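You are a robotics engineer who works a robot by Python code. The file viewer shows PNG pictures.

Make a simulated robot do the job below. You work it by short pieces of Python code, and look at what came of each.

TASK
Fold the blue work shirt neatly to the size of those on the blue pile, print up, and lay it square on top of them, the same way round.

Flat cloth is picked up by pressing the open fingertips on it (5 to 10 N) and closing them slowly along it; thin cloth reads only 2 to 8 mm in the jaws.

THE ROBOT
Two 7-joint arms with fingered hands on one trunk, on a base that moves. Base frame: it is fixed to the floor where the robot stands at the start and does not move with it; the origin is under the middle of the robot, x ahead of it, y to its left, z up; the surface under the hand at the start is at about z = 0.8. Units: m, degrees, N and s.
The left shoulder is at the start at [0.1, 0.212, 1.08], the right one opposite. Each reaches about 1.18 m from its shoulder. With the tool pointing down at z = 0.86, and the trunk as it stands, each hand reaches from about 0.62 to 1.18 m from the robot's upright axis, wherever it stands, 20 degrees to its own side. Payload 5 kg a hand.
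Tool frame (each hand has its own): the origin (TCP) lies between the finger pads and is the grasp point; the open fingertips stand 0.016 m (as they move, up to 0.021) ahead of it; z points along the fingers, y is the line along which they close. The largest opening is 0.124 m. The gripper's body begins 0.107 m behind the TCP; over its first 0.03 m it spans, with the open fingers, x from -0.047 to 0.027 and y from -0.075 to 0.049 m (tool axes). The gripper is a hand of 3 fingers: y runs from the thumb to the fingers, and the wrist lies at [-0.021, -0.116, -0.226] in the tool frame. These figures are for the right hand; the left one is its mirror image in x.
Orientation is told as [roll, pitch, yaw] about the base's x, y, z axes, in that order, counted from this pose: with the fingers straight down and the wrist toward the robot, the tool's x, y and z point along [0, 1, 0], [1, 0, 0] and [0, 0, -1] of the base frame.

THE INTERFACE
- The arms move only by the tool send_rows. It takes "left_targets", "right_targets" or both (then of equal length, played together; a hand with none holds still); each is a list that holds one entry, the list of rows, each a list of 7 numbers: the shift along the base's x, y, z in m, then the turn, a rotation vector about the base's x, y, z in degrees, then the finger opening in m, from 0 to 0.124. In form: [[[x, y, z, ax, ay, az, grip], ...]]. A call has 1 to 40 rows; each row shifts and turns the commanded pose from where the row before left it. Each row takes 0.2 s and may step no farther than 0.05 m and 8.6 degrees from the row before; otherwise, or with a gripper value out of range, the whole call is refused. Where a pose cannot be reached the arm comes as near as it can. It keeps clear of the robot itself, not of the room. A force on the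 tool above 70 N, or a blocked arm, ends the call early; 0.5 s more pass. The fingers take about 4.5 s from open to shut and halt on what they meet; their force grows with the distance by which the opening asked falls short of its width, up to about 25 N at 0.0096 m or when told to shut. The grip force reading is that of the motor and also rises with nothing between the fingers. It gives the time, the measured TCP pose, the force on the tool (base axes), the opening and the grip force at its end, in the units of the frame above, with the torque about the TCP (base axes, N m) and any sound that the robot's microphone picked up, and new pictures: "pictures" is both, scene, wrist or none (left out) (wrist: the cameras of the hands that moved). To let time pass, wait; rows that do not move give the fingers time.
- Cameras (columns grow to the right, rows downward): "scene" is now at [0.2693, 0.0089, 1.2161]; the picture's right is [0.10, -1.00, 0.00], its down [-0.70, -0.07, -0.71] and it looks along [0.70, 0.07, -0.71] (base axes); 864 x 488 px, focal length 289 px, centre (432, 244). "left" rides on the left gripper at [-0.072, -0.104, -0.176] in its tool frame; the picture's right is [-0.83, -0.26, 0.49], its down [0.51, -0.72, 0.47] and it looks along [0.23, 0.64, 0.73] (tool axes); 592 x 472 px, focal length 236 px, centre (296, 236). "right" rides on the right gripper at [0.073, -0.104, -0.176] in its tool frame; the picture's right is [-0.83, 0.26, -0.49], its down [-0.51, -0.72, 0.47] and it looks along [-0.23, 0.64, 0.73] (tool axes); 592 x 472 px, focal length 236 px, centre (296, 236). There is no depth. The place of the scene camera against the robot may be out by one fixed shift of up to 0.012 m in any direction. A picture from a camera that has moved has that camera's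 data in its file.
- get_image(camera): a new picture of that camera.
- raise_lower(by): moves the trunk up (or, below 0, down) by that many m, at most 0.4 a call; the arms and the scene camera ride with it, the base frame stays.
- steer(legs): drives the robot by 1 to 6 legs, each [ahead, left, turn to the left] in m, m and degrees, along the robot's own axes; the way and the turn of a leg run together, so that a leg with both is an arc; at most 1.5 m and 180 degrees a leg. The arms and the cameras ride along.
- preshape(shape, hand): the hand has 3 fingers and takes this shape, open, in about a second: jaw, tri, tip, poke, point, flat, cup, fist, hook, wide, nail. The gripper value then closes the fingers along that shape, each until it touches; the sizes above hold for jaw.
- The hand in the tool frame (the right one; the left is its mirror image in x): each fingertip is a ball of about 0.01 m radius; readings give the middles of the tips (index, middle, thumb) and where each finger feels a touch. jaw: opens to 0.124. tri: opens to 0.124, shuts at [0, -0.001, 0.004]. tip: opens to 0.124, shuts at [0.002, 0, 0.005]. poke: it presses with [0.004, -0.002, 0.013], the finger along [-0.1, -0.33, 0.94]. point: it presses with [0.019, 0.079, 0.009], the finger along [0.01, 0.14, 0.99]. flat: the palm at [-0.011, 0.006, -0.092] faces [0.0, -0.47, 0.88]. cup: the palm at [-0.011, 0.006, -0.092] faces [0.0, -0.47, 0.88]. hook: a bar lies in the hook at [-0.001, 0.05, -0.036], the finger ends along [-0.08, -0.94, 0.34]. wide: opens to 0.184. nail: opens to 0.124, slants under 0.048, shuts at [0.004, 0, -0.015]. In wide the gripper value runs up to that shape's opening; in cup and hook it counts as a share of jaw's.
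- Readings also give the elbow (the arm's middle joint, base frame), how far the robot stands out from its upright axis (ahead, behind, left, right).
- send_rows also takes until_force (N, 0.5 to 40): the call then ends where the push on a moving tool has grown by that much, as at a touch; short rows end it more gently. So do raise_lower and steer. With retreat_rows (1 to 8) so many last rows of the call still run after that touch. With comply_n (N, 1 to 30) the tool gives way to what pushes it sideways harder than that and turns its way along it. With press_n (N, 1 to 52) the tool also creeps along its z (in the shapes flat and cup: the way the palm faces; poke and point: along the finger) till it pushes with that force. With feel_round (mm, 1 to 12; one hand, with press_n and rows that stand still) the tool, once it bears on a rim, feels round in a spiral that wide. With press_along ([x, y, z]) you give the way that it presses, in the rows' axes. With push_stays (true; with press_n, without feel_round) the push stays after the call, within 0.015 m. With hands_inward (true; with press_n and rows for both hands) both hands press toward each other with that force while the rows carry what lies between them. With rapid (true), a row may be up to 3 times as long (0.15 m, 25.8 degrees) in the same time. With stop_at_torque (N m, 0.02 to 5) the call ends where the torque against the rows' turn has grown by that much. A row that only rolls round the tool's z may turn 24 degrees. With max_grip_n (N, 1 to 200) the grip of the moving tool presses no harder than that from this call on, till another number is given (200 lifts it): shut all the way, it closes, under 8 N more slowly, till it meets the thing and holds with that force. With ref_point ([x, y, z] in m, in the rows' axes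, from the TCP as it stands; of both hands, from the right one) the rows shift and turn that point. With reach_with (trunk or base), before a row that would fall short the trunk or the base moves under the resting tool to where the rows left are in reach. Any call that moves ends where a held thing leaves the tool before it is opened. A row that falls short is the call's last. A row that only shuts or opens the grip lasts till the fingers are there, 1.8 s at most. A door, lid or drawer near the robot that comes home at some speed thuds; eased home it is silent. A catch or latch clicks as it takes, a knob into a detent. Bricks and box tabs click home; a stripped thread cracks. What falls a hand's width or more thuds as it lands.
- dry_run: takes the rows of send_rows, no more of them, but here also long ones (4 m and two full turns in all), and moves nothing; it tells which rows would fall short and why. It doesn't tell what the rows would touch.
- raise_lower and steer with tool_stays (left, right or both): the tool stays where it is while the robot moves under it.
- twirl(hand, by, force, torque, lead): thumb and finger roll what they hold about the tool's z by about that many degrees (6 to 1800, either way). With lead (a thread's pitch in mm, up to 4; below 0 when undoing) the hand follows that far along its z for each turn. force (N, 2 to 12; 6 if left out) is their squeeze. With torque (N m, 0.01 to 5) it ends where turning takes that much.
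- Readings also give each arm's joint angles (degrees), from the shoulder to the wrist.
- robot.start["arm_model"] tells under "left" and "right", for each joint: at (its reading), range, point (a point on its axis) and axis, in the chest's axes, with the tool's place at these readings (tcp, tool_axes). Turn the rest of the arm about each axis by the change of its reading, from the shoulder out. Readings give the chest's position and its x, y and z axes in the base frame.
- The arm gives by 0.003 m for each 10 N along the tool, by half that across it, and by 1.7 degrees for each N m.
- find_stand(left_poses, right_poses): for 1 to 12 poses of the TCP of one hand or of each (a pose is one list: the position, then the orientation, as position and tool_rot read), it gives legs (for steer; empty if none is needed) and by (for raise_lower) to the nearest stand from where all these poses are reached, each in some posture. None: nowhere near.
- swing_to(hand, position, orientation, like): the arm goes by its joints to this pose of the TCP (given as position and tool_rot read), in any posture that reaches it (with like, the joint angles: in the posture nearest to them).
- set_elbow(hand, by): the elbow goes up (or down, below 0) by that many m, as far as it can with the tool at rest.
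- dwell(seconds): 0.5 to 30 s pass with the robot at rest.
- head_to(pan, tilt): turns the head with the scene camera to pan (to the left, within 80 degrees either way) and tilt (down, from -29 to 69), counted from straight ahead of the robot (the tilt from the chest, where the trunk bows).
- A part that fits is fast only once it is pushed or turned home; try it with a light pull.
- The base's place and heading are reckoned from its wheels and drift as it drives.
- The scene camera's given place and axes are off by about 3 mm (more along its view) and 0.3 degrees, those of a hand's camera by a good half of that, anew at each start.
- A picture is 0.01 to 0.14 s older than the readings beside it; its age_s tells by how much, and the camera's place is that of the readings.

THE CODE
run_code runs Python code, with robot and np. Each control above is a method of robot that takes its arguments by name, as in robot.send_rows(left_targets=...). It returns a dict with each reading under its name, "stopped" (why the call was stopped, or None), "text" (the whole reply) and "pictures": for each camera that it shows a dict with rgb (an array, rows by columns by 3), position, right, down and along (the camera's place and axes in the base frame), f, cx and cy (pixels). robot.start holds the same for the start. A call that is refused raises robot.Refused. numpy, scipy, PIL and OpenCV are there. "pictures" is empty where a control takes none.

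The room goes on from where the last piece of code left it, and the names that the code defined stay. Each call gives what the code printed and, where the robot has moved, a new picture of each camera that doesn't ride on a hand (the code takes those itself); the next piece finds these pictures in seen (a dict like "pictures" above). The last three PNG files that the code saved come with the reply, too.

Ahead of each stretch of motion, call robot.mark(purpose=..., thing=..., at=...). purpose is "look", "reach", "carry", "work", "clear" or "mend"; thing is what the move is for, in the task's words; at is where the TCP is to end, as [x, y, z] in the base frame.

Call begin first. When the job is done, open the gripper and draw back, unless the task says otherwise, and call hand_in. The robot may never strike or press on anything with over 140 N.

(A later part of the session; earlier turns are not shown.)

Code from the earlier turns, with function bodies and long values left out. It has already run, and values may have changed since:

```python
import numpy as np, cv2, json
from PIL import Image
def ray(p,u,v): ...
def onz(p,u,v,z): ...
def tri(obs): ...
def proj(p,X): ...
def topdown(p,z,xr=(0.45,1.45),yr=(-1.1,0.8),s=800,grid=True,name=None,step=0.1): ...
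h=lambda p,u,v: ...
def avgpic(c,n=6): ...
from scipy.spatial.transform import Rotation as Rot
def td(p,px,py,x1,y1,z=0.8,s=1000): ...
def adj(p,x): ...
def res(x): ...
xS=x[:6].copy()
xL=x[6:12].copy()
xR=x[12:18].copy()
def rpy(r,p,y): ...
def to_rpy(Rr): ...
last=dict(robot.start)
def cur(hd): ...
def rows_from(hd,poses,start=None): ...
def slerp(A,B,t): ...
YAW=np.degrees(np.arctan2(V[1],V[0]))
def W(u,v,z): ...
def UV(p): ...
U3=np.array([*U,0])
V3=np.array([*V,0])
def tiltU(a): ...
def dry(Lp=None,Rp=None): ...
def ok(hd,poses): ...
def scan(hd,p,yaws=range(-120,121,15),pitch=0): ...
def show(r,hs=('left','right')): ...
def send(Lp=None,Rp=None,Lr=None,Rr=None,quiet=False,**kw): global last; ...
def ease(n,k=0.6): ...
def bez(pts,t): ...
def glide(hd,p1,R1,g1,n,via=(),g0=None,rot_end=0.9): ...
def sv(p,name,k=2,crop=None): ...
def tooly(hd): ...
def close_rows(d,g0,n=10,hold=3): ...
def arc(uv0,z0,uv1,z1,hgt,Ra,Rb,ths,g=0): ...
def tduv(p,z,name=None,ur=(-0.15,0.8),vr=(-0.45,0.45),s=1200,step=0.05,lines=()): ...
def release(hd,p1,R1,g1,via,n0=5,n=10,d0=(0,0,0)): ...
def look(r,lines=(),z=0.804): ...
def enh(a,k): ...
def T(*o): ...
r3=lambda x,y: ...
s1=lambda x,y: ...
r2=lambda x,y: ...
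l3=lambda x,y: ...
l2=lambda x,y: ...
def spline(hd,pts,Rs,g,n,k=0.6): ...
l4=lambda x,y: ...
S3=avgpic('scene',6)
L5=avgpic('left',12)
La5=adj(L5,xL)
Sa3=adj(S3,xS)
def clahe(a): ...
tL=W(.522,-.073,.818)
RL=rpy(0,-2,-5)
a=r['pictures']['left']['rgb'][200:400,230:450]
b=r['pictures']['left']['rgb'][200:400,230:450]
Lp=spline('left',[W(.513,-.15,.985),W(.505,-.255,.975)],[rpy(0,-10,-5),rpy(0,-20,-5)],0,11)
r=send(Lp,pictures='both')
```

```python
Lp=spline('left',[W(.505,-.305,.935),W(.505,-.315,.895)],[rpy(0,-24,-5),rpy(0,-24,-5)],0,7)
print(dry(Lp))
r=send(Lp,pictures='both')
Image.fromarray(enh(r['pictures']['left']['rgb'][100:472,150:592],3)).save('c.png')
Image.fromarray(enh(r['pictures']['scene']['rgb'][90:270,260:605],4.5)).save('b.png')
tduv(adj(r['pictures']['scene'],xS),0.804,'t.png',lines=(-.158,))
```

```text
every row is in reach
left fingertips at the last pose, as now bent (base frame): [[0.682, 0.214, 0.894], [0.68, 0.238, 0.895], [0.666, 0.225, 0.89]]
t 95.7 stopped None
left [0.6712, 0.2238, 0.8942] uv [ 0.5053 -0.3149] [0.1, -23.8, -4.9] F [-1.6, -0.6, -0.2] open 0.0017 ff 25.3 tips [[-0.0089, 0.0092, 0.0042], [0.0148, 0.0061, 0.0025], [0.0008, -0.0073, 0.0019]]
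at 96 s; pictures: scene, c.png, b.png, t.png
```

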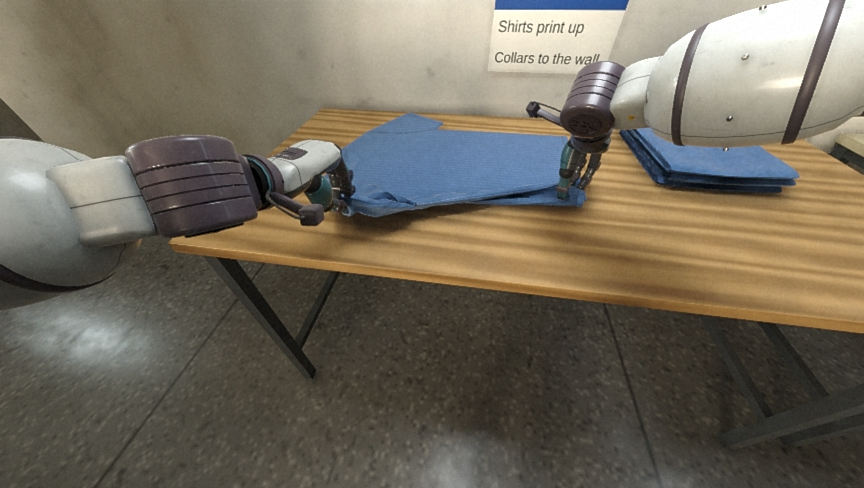

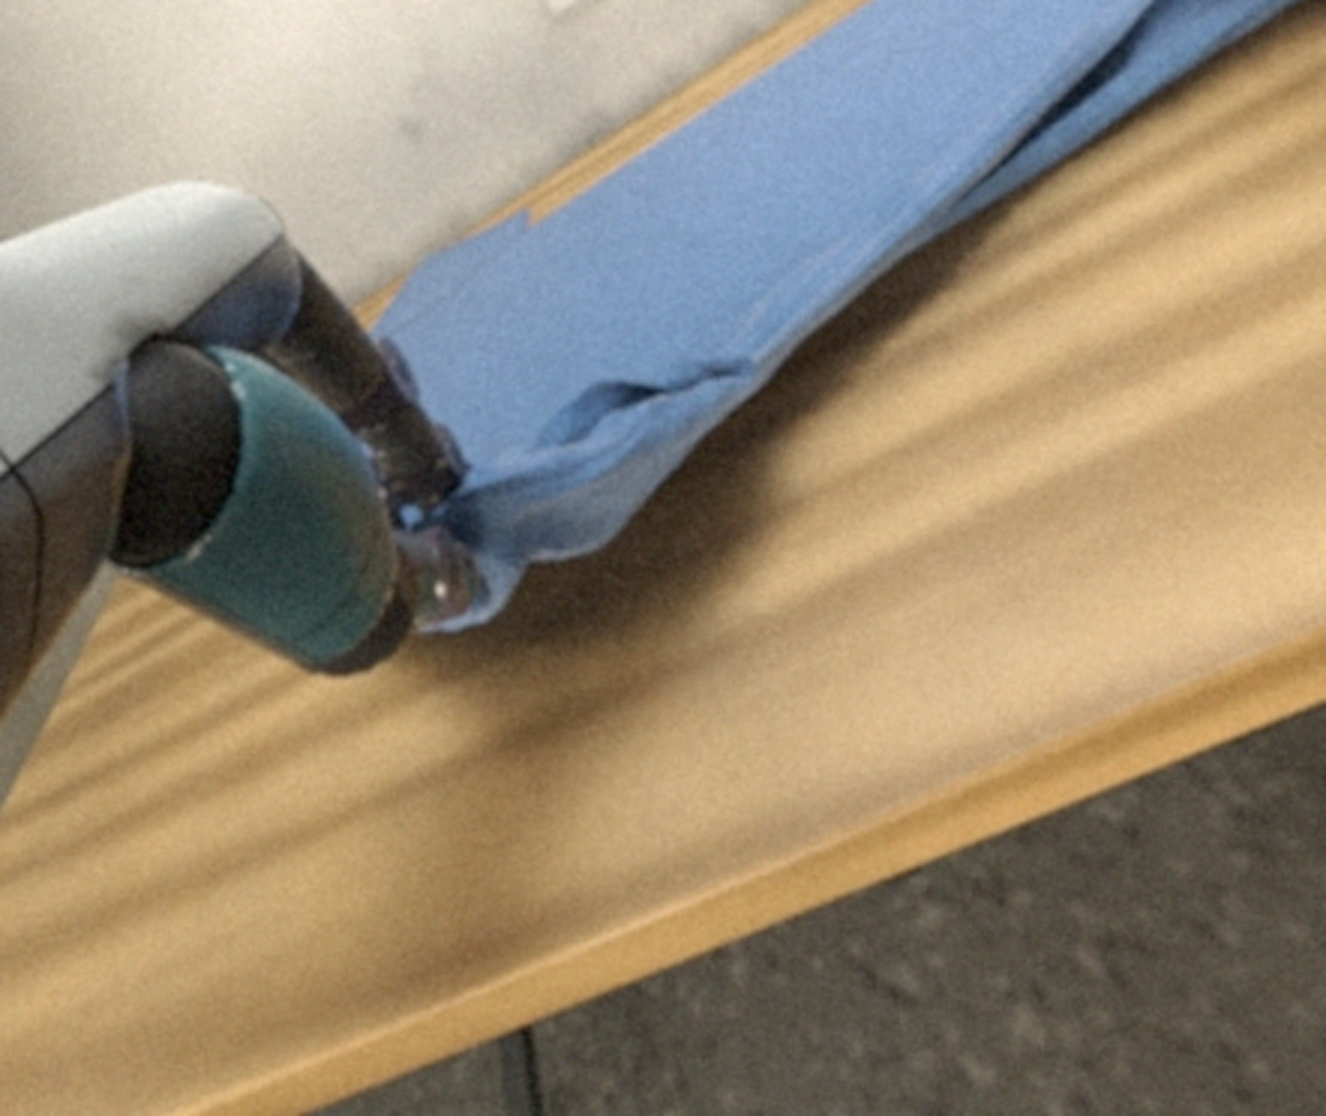

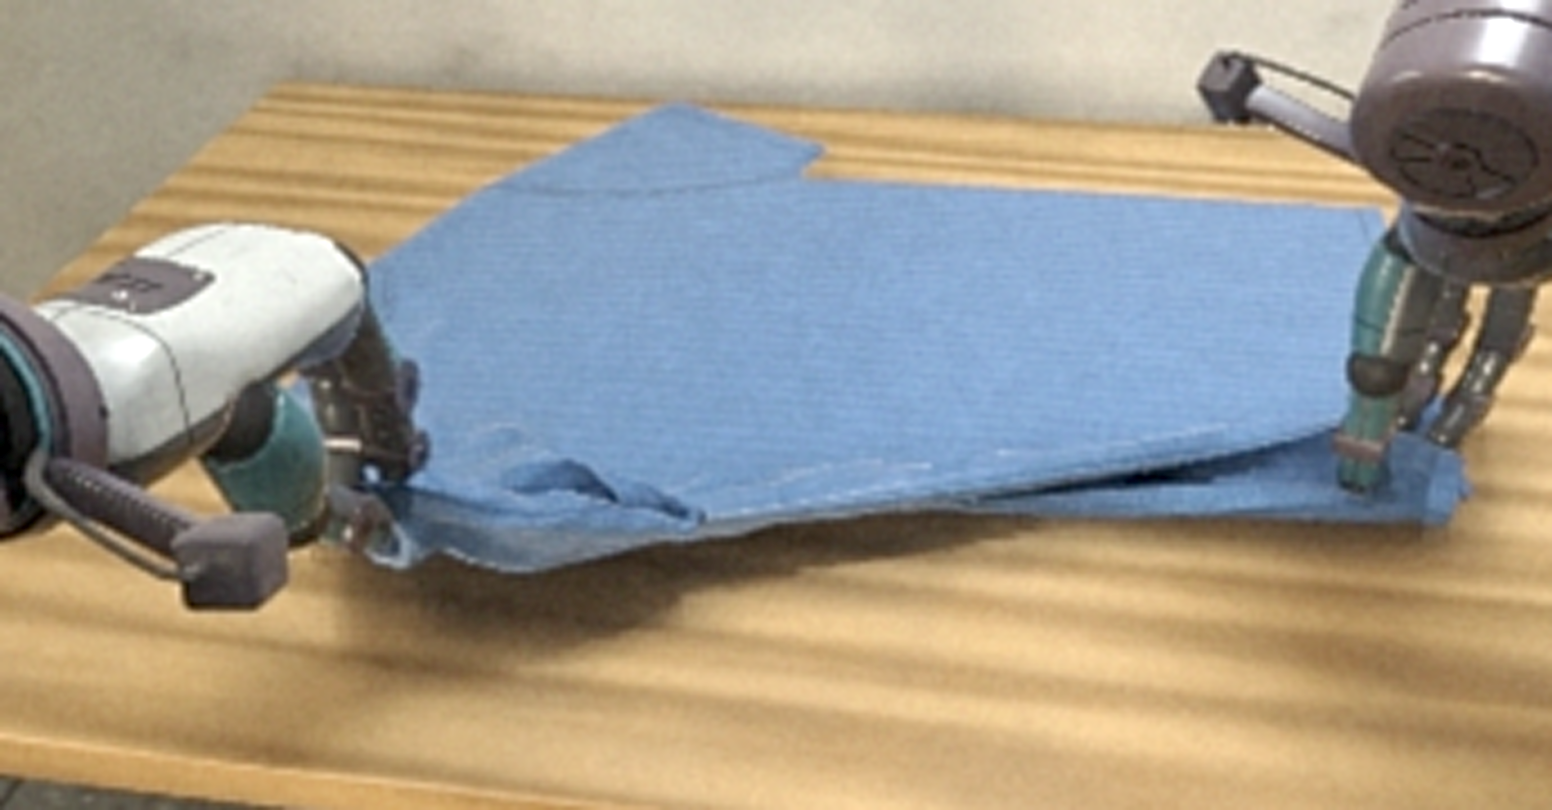

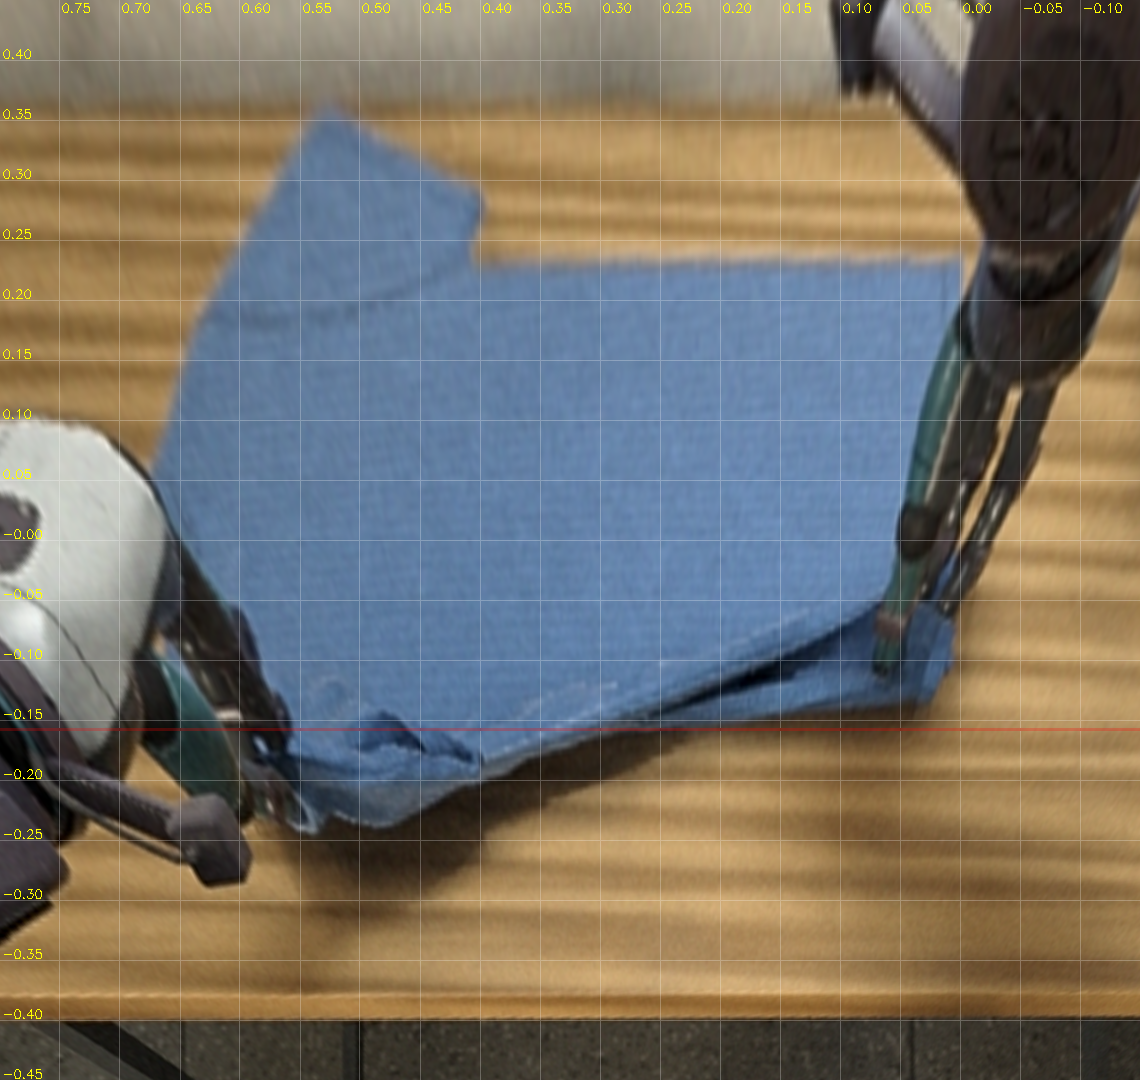

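```python
robot.mark(purpose='work',thing='fold the near side of the blue work shirt inward',at=list(map(float,W(.517,.03,.83))))
Lp=spline('left',[W(.512,-.25,.93),W(.516,-.16,.95),W(.518,-.07,.925),W(.518,-.005,.868)],[rpy(0,-14,-4),rpy(0,0,-2),rpy(0,13,0),rpy(0,22,2)],0,18)
print(dry(Lp))
r=send(Lp,pictures='both')
Image.fromarray(enh(r['pictures']['left']['rgb'][150:472,150:592],3)).save('c.png')
Image.fromarray(enh(r['pictures']['scene']['rgb'][90:230,290:605],5)).save('b.png')
tduv(adj(r['pictures']['scene'],xS),0.804,'t.png',lines=(-.158,))
```

```text
every row is in reach
left fingertips at the last pose, as now bent (base frame): [[0.989, 0.209, 0.86], [0.986, 0.233, 0.863], [0.974, 0.219, 0.869]]
t 100.1 stopped None
left [0.9814, 0.2183, 0.8685] uv [ 0.518  -0.0049] [-0.2, 22.2, 1.8] F [2.0, 0.4, -0.9] open 0.0013 ff 24.7 tips [[-0.0089, 0.0092, 0.0042], [0.0148, 0.0061, 0.0025], [0.0008, -0.0073, 0.0019]]
at 100 s; pictures: scene, c.png, b.png, t.png
```

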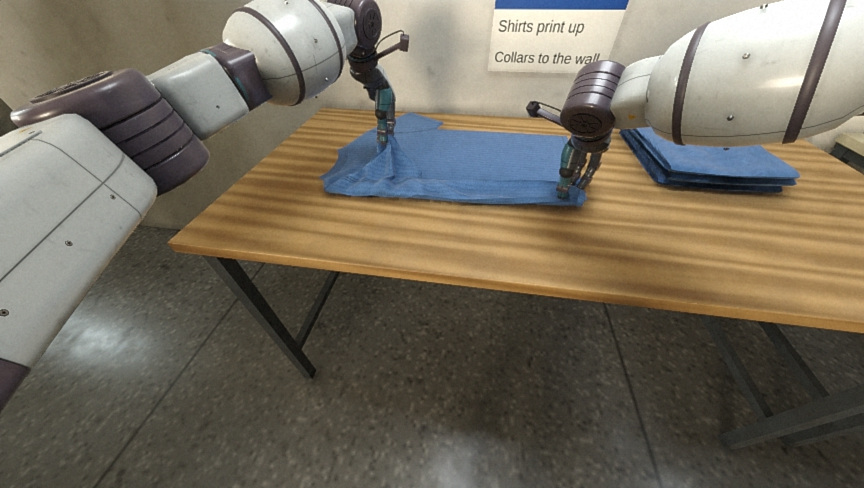

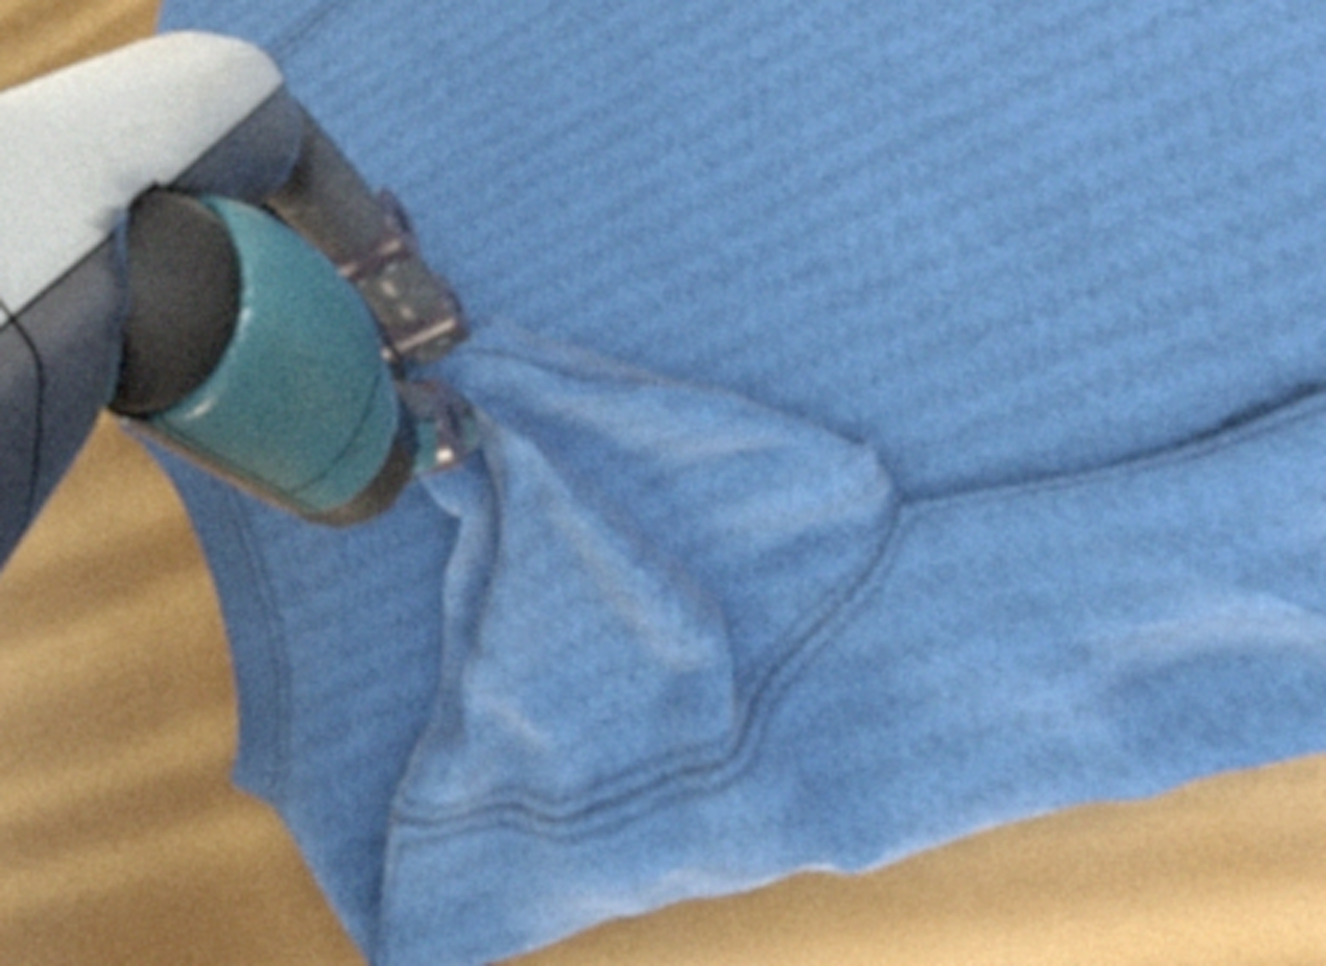

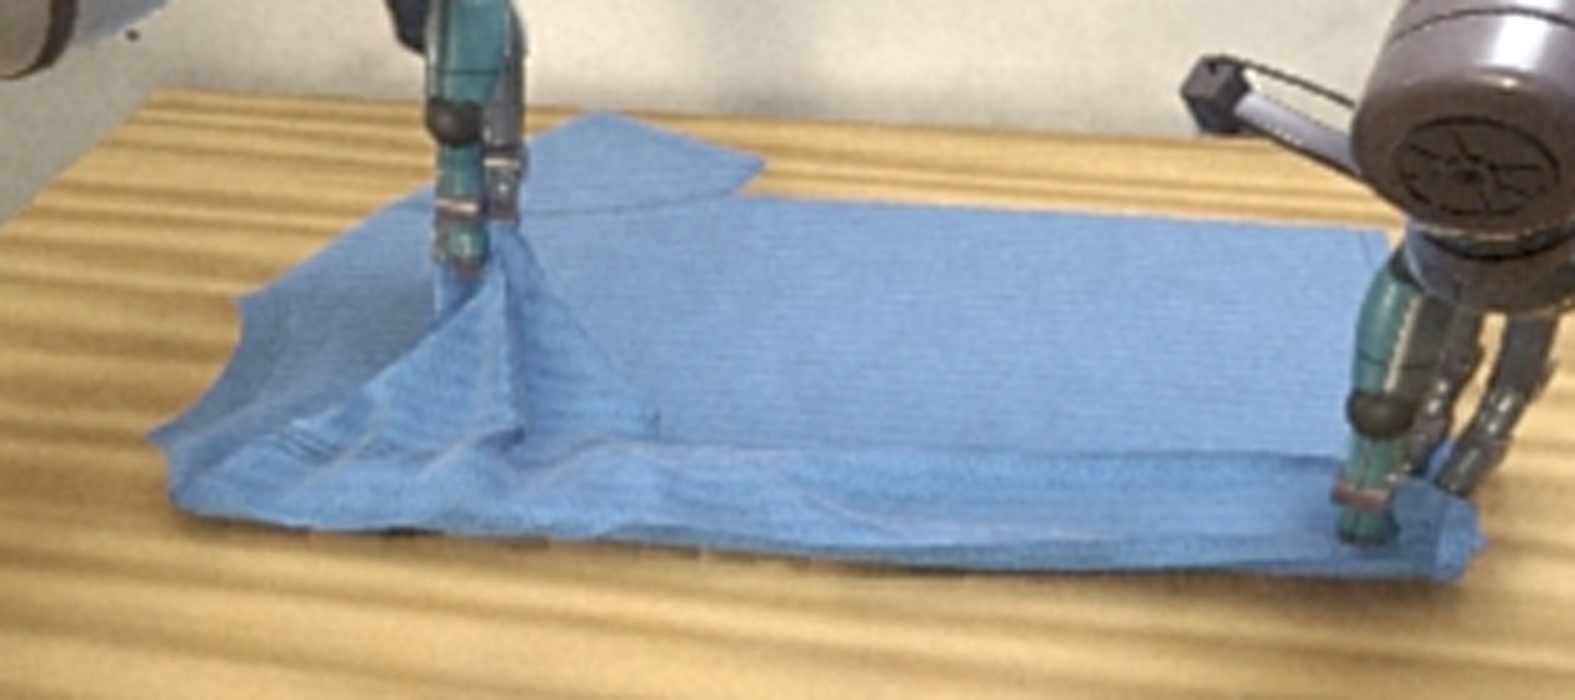

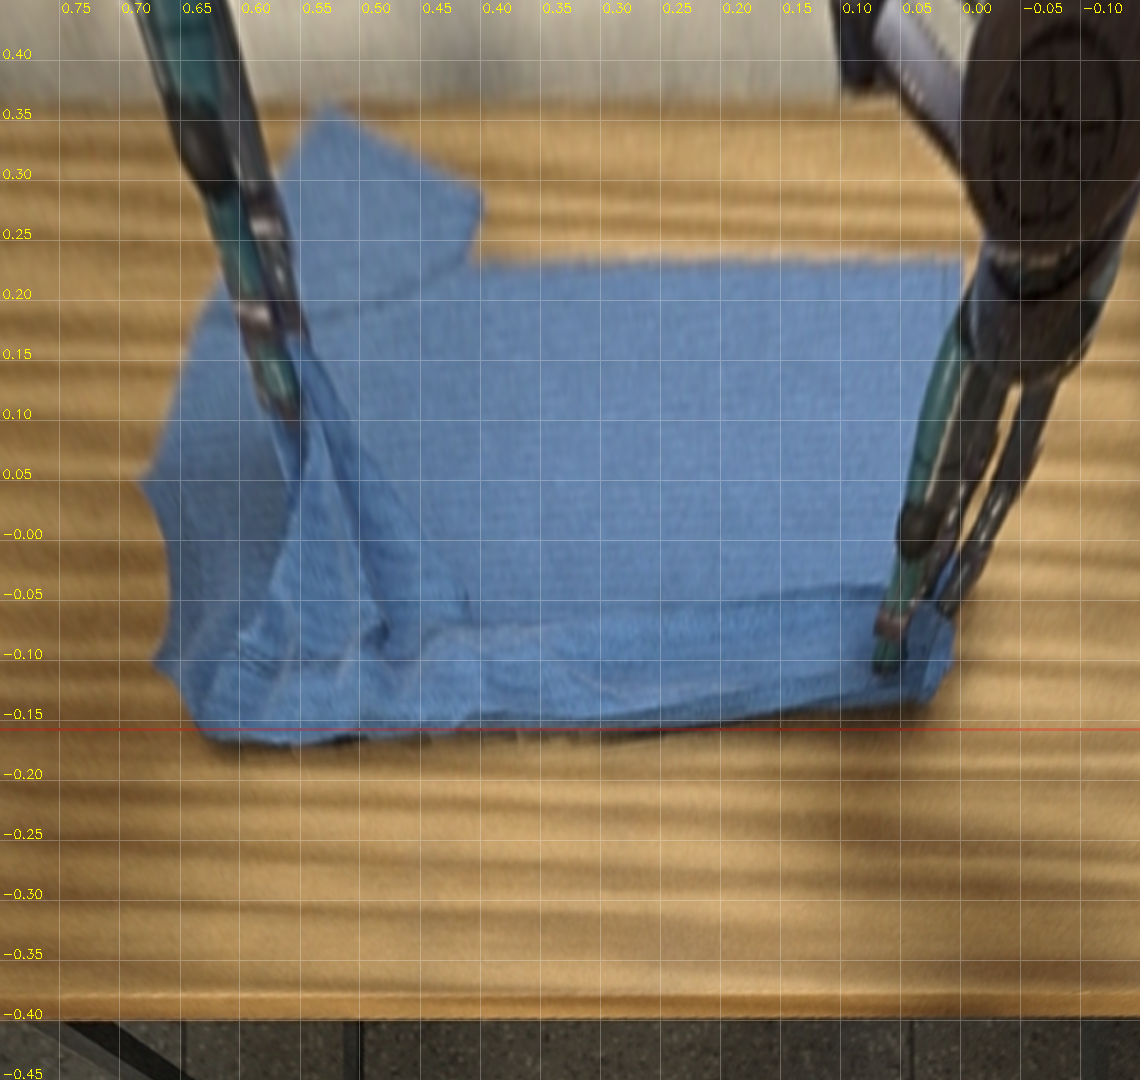

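```python
Lp=spline('left',[W(.522,.011,.846),W(.524,.018,.827)],[rpy(0,24,2),rpy(0,25,2)],0,5)
r=send(Lp)
robot.mark(purpose='clear',thing='near side of the blue work shirt',at=list(map(float,W(.52,.075,.90))))
Lp=release('left',W(.52,.075,.90),rpy(0,0,8),.05,[W(.524,.055,.86)],n0=4,n=9,d0=V3*.014+[0,0,.006])
Rp=glide('right',W(.05,-.02,.90),rpy(0,0,-48),.05,13,via=[W(.046,-.09,.88)])
r=send(Lp,Rp,pictures='both')
S3=avgpic('scene',4)
Image.fromarray(enh(r['pictures']['left']['rgb'][200:472,150:592],3)).save('c.png')
Image.fromarray(enh(S3['rgb'][90:230,290:605],5)).save('b.png')
tduv(adj(S3,xS),0.804,'t.png',lines=(-.158,))
```

```text
t 101.5 stopped None
left [1.0053, 0.2236, 0.8271] uv [0.5247 0.0186] [0.5, 24.6, 2.1] F [2.5, 0.7, -1.0] open 0.0013 ff 25.0 tips [[-0.0089, 0.0092, 0.0042], [0.0148, 0.0061, 0.0025], [0.0008, -0.0073, 0.0019]]
t 104.6 stopped None
left [1.061, 0.2155, 0.8998] uv [0.5198 0.0747] [-0.1, 0.1, 8.2] F [0.0, 0.3, -0.9] open 0.0479 ff 0.1 tips [[-0.0092, 0.0337, 0.0051], [0.0163, 0.0353, 0.0049], [0.0007, -0.0354, 0.0042]]
right [0.9384, -0.2485, 0.8993] uv [ 0.0494 -0.0206] [-0.2, 0.1, -47.9] F [0.0, 0.4, -0.6] open 0.0495 ff 0.1 tips [[0.0084, 0.0351, 0.0052], [-0.0145, 0.035, 0.0052], [0.0003, -0.0348, 0.0031]]
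at 105 s; pictures: scene, c.png, b.png, t.png
```

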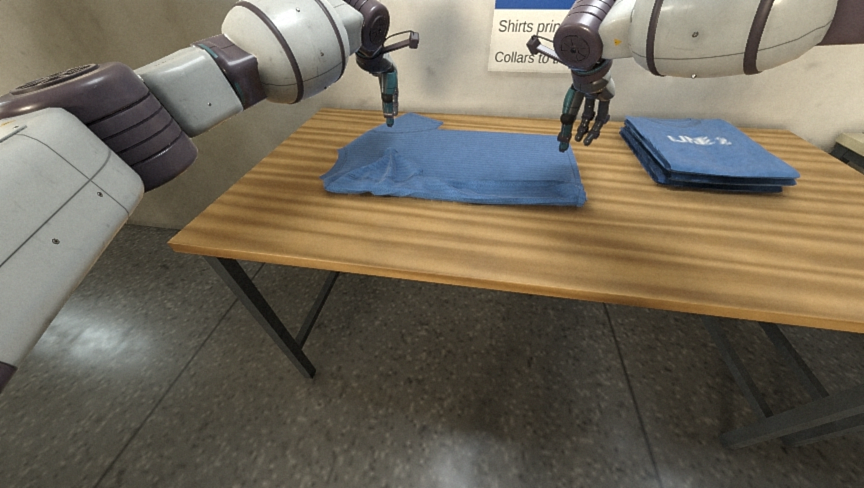

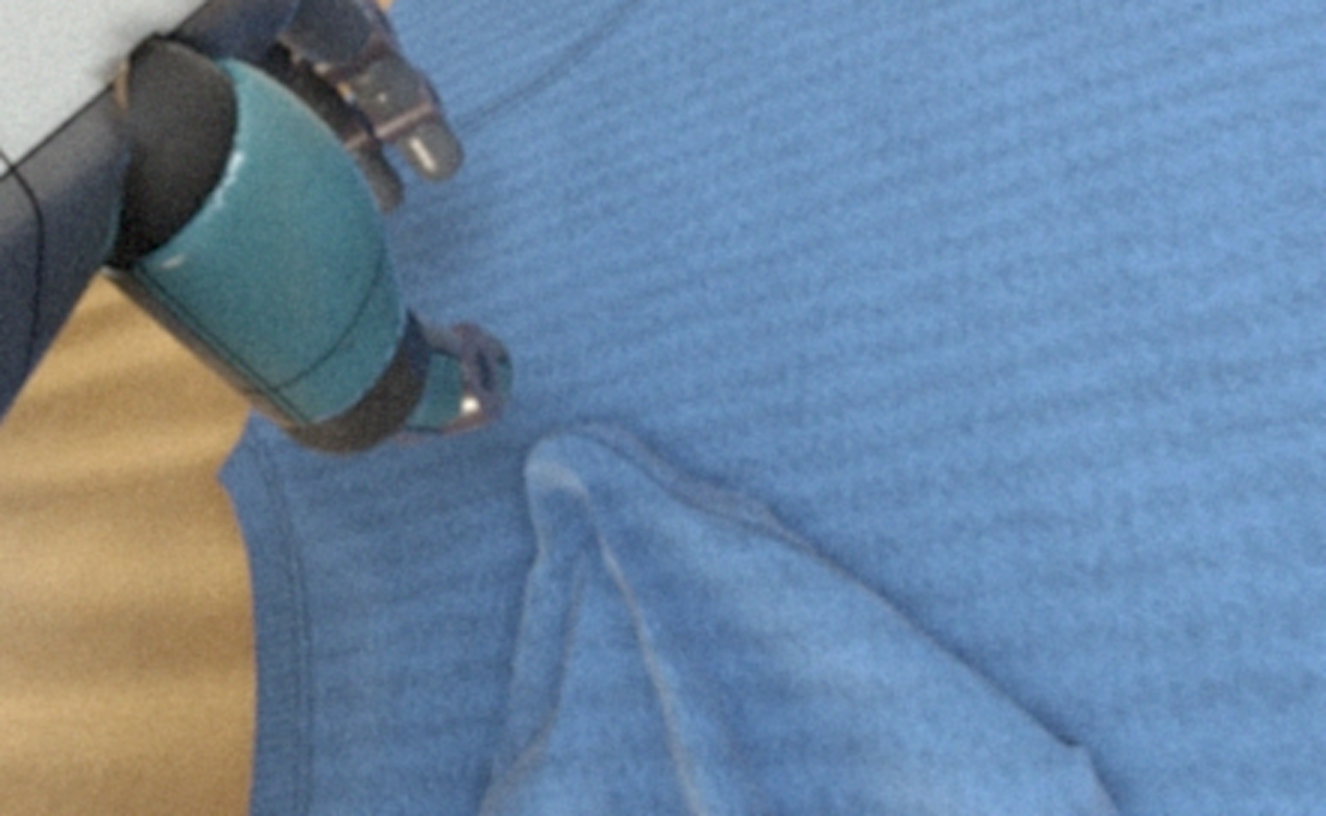

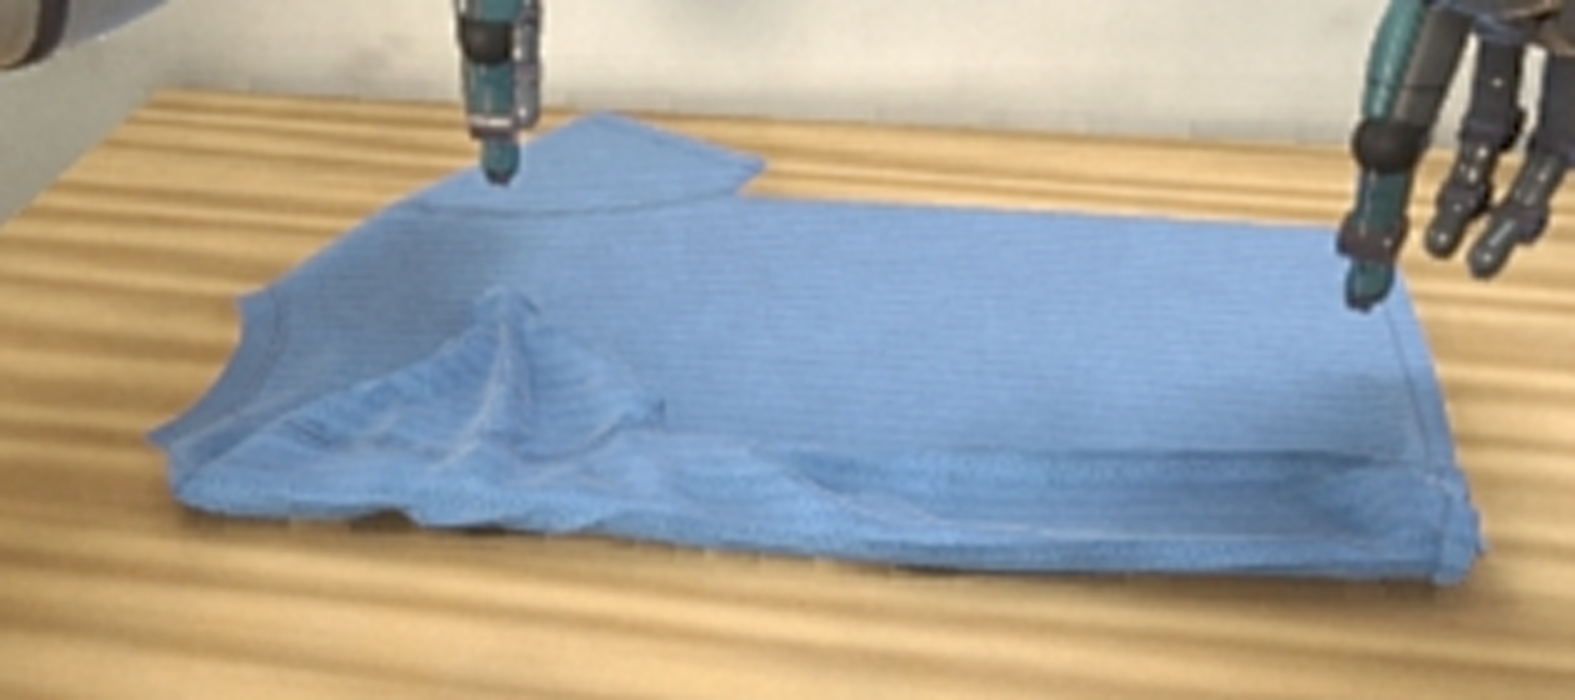

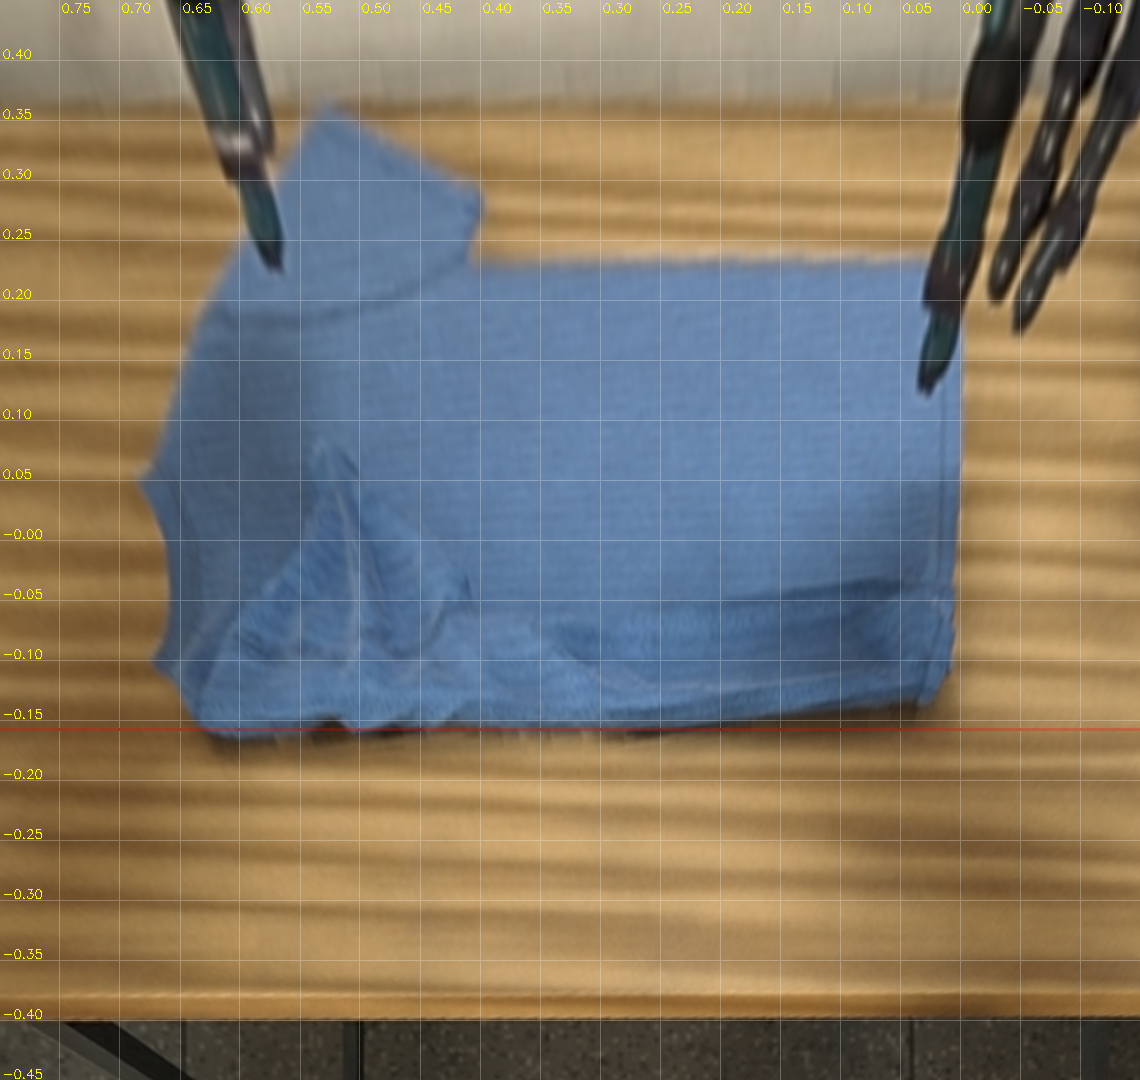

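```python
def tiltV(a): return Rot.from_rotvec(V3*np.radians(a))
def brief(t): return [l[:170] for l in t.split('\n') if 'fingertips' not in l]
for bx,by in[(0.2,0.0),(0.2,0.08),(0.15,0.08),(0.15,0.15)]:
    o=np.array([bx,by,0])
    Lp=[(W(.52,.267,.815)-o,rpy(0,0,YAW),.05),(W(.52,.12,.91)-o,tiltU(-18)*rpy(0,0,YAW),0),(W(.52,0,.835)-o,tiltU(-33)*rpy(0,0,YAW),0)]
    Rp=[(W(.04,.195,.815)-o,rpy(0,0,-50),.05),(W(.055,.135,.86)-o,tiltU(-12)*rpy(0,0,-10),0),(W(.055,.09,.83)-o,tiltU(-25)*rpy(0,0,25),0)]
    print('far',bx,by,brief(dry(Lp,Rp)))
    for toe in(10,20):
        Lp=[(W(.045,.105,.9)-o,rpy(0,0,YAW-90-toe),.05),(W(.045,.105,.815)-o,rpy(0,0,YAW-90-toe),.05),(W(.35,.09,1.03)-o,tiltV(-15)*rpy(0,0,YAW-90-toe),0),(W(.63,.08,.84)-o,tiltV(-30)*rpy(0,0,YAW-90-toe),0)]
        Rp=[(W(.045,-.105,.9)-o,rpy(0,0,YAW-90+toe),.05),(W(.045,-.105,.815)-o,rpy(0,0,YAW-90+toe),.05),(W(.35,-.12,1.03)-o,tiltV(-15)*rpy(0,0,YAW-90+toe),0),(W(.63,-.13,.84)-o,tiltV(-30)*rpy(0,0,YAW-90+toe),0)]
        print('  hem',toe,brief(dry(Lp,Rp)))
```

```text
far 0.2 0.0 ['every row is in reach']
  hem 10 ['right hand would fall short: row 4 (row 4: the arm would meet the other arm; short by 0.331 m and 15.0 degrees; no clear posture reaches the last pose from here; it does ']
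  hem 20 ['right hand would fall short: row 4 (row 4: the arm would meet the other arm; short by 0.295 m and 13.0 degrees; no clear posture reaches the last pose from here; it does ']
far 0.2 0.08 ['every row is in reach']
  hem 10 ['left hand would fall short: row 1, 2, 4 (row 1: joint 2 at its end (1 is at the shoulder); short by 0.007 m and 1.0 degrees; another posture of the arm reaches the last p', 'right hand would fall short: row 4 (row 4: joint 2, 6 at its end (1 is at the shoulder); short by 0.111 m and 5.0 degrees; no clear posture reaches the last pose from her']
  hem 20 ['left hand would fall short: row 1, 2 (row 1: joint 2 at its end (1 is at the shoulder); short by 0.039 m and 8.0 degrees; another posture of the arm reaches the last pose', 'right hand would fall short: row 4 (row 4: the arm would meet the other arm; short by 0.212 m and 10.0 degrees; no clear posture reaches the last pose from here; it does ']
far 0.15 0.08 ['every row is in reach']
  hem 10 ['left hand would fall short: row 1, 2, 3 (row 1: the arm is stretched; short by 0.083 m and 17.0 degrees; another posture of the arm reaches the last pose; with reach_with', 'right hand would fall short: row 3, 4 (row 3: the arm would meet the other arm; short by 0.301 m and 12.0 degrees; no clear posture reaches the last pose from here; it do']
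  hem 20 ['left hand would fall short: row 1, 2, 3, 4 (row 1: the arm is stretched; short by 0.114 m and 24.0 degrees; the last pose is in reach with the trunk moved by -0.05 m; wit', 'right hand would fall short: row 3, 4 (row 3: the arm would meet the other arm; short by 0.277 m and 11.0 degrees; no clear posture reaches the last pose from here; it do']
far 0.15 0.15 ['every row is in reach']
  hem 10 ['left hand would fall short: row 1, 2, 3 (row 1: the arm is stretched; short by 0.138 m and 24.0 degrees; another posture of the arm reaches the last pose; with reach_with', 'right hand would fall short: row 3, 4 (row 3: the arm would meet the other arm; short by 0.257 m and 10.0 degrees; no clear posture reaches the last pose from here; it do']
  hem 20 ['left hand would fall short: row 1, 2, 3 (row 1: the arm is stretched; short by 0.168 m and 31.0 degrees; another posture of the arm reaches the last pose; with reach_with', 'right hand would fall short: row 3, 4 (row 3: the arm would meet the other arm; short by 0.229 m and 9.0 degrees; no clear posture reaches the last pose from here; it doe']
at 105 s; pictures: scene
```

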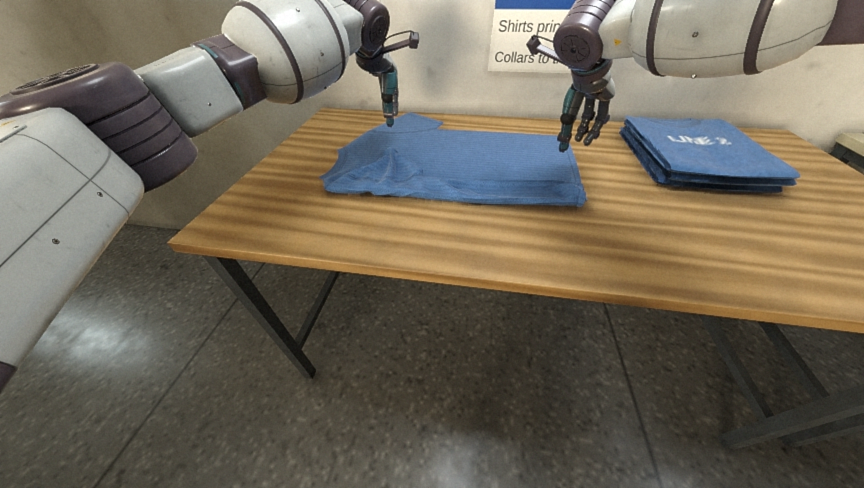

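```python
def B(x,y,z): return np.array([x,y,z],float)
for bx,by in[(0.08,0.0),(0.1,0.0),(0.13,0.0)]:
    o=np.array([bx,by,0])
    Lp=[(W(.52,.267,.815)-o,rpy(0,0,YAW),.05),(W(.52,.12,.91)-o,tiltU(-18)*rpy(0,0,YAW),0),(W(.52,0,.835)-o,tiltU(-33)*rpy(0,0,YAW),0)]
    Rp=[(W(.04,.195,.815)-o,rpy(0,0,-50),.05),(W(.055,.135,.86)-o,tiltU(-12)*rpy(0,0,-10),0),(W(.055,.09,.83)-o,tiltU(-25)*rpy(0,0,25),0)]
    print('far',bx,by,brief(dry(Lp,Rp)))
    # turn of the strip
    c0=np.array([.345,-.015]); 
    for yl,yr in[(-45,-75),(-70,-75),(-20,-60)]:
        Lp=[];Rp=[]
        for t in np.linspace(0,1,5):
            C=W(*c0,.815)*(1-t)+B(.90,.04,.815)*t; Rz=Rot.from_euler('z',90*t,degrees=True)
            Lp.append((C+Rz.apply(U3*.235)-o,rpy(0,0,yl+90*t),.1)); Rp.append((C-Rz.apply(U3*.25)-o,rpy(0,0,yr+90*t),.1))
        print('  turn',yl,yr,brief(dry(Lp,Rp)))
    Lp=[(B(1.205,.13,.815)-o,rpy(0,0,-15),.05)];Rp=[(B(1.195,-.08,.815)-o,rpy(0,0,10),.05)]
    print('  hem',brief(dry(Lp,Rp)))
```

```text
far 0.08 0.0 ['left hand would fall short: row 1 (row 1: the arm is stretched; short by 0.043 m and 4.0 degrees; another posture of the arm reaches the last pose; with reach_with the ro']
  turn -45 -75 ['every row is in reach']
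  turn -70 -75 ['every row is in reach']
  turn -20 -60 ['right hand would fall short: row 5 (row 5: joint 7 at its end (1 is at the shoulder); short by 0.017 m and 4.0 degrees; another posture of the arm reaches the last pose; ']
  hem ['every row is in reach']
far 0.1 0.0 ['left hand would fall short: row 1 (row 1: the arm is stretched; short by 0.02 m and 2.0 degrees; another posture of the arm reaches the last pose; with reach_with the rob']
  turn -45 -75 ['every row is in reach']
  turn -70 -75 ['every row is in reach']
  turn -20 -60 ['every row is in reach']
  hem ['every row is in reach']
far 0.13 0.0 ['every row is in reach']
  turn -45 -75 ['every row is in reach']
  turn -70 -75 ['every row is in reach']
  turn -20 -60 ['every row is in reach']
  hem ['every row is in reach']
at 105 s; pictures: scene
```

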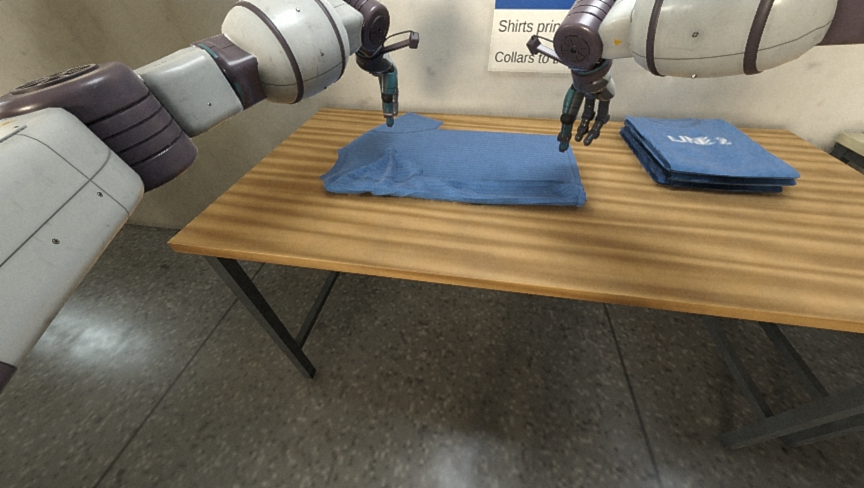

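```python
robot.mark(purpose='reach',thing='far sleeve and far hem corner of the blue work shirt',at=list(map(float,W(.52,.267,.815))))
r=robot.steer(legs=[[0.15,0,0]]); last.update(r); print(r['text'])
S4=avgpic('scene',5);L6=avgpic('left',3);R6=avgpic('right',3)
tduv(adj(S4,xS),0.802,'t.png',lines=(-.165,.125))
tduv(adj(L6,xL),0.802,'tl.png',ur=(0.2,0.75),vr=(0,.42),s=2000,step=.02)
tduv(adj(R6,xR),0.802,'tr.png',ur=(-.1,0.4),vr=(-.1,.42),s=2000,step=.02)
```

```text
time_s: 106.6
left_position: [1.2103, 0.2159, 0.9009]
left_tool_rot: [-0.1, 0.2, 8.3]
left_ft_force: [-0.3, 0.5, -0.6]
left_ft_torque: [-0.07, -0.11, -0.03]
left_opening: 0.0479
left_finger_force: 0.0
left_shape: jaw
left_fingertips: [[-0.0092, 0.0337, 0.0051], [0.0163, 0.0353, 0.0049], [0.0007, -0.0354, 0.0042]]
left_joint angles: [125.4, 27.3, -80.3, 56.5, 61.3, -67.8, 40.0]
left_elbow: [0.6922, 0.4001, 1.0752]
right_position: [1.0893, -0.2478, 0.9006]
right_tool_rot: [-0.1, 0.0, -47.7]
right_ft_force: [-0.1, 0.5, 0.2]
right_ft_torque: [-0.07, -0.01, -0.03]
right_opening: 0.0495
right_finger_force: 0.0
right_shape: jaw
right_fingertips: [[0.0084, 0.0351, 0.0052], [-0.0145, 0.035, 0.0052], [0.0003, -0.0348, 0.0031]]
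right_joint angles: [147.3, 32.3, -118.2, 80.8, -107.2, 79.7, -82.5]
right_elbow: [0.6521, -0.4409, 1.2121]
trunk travel left (down, up): [-0.266, 0.297]
robot x, y, heading: [0.145, -0.0018, 0.0]
stands out: [1.14, 0.3, 0.48, 0.54]
chest position: [0.2344, -0.0013, 1.0899]
chest axes: [[0.8036, 0.0015, -0.5952], [-0.0019, 1.0, 0.0], [0.5952, 0.0011, 0.8036]]
head pan, tilt: [5.7, 44.9]
at 107 s; pictures: scene, t.png, tl.png, tr.png
```

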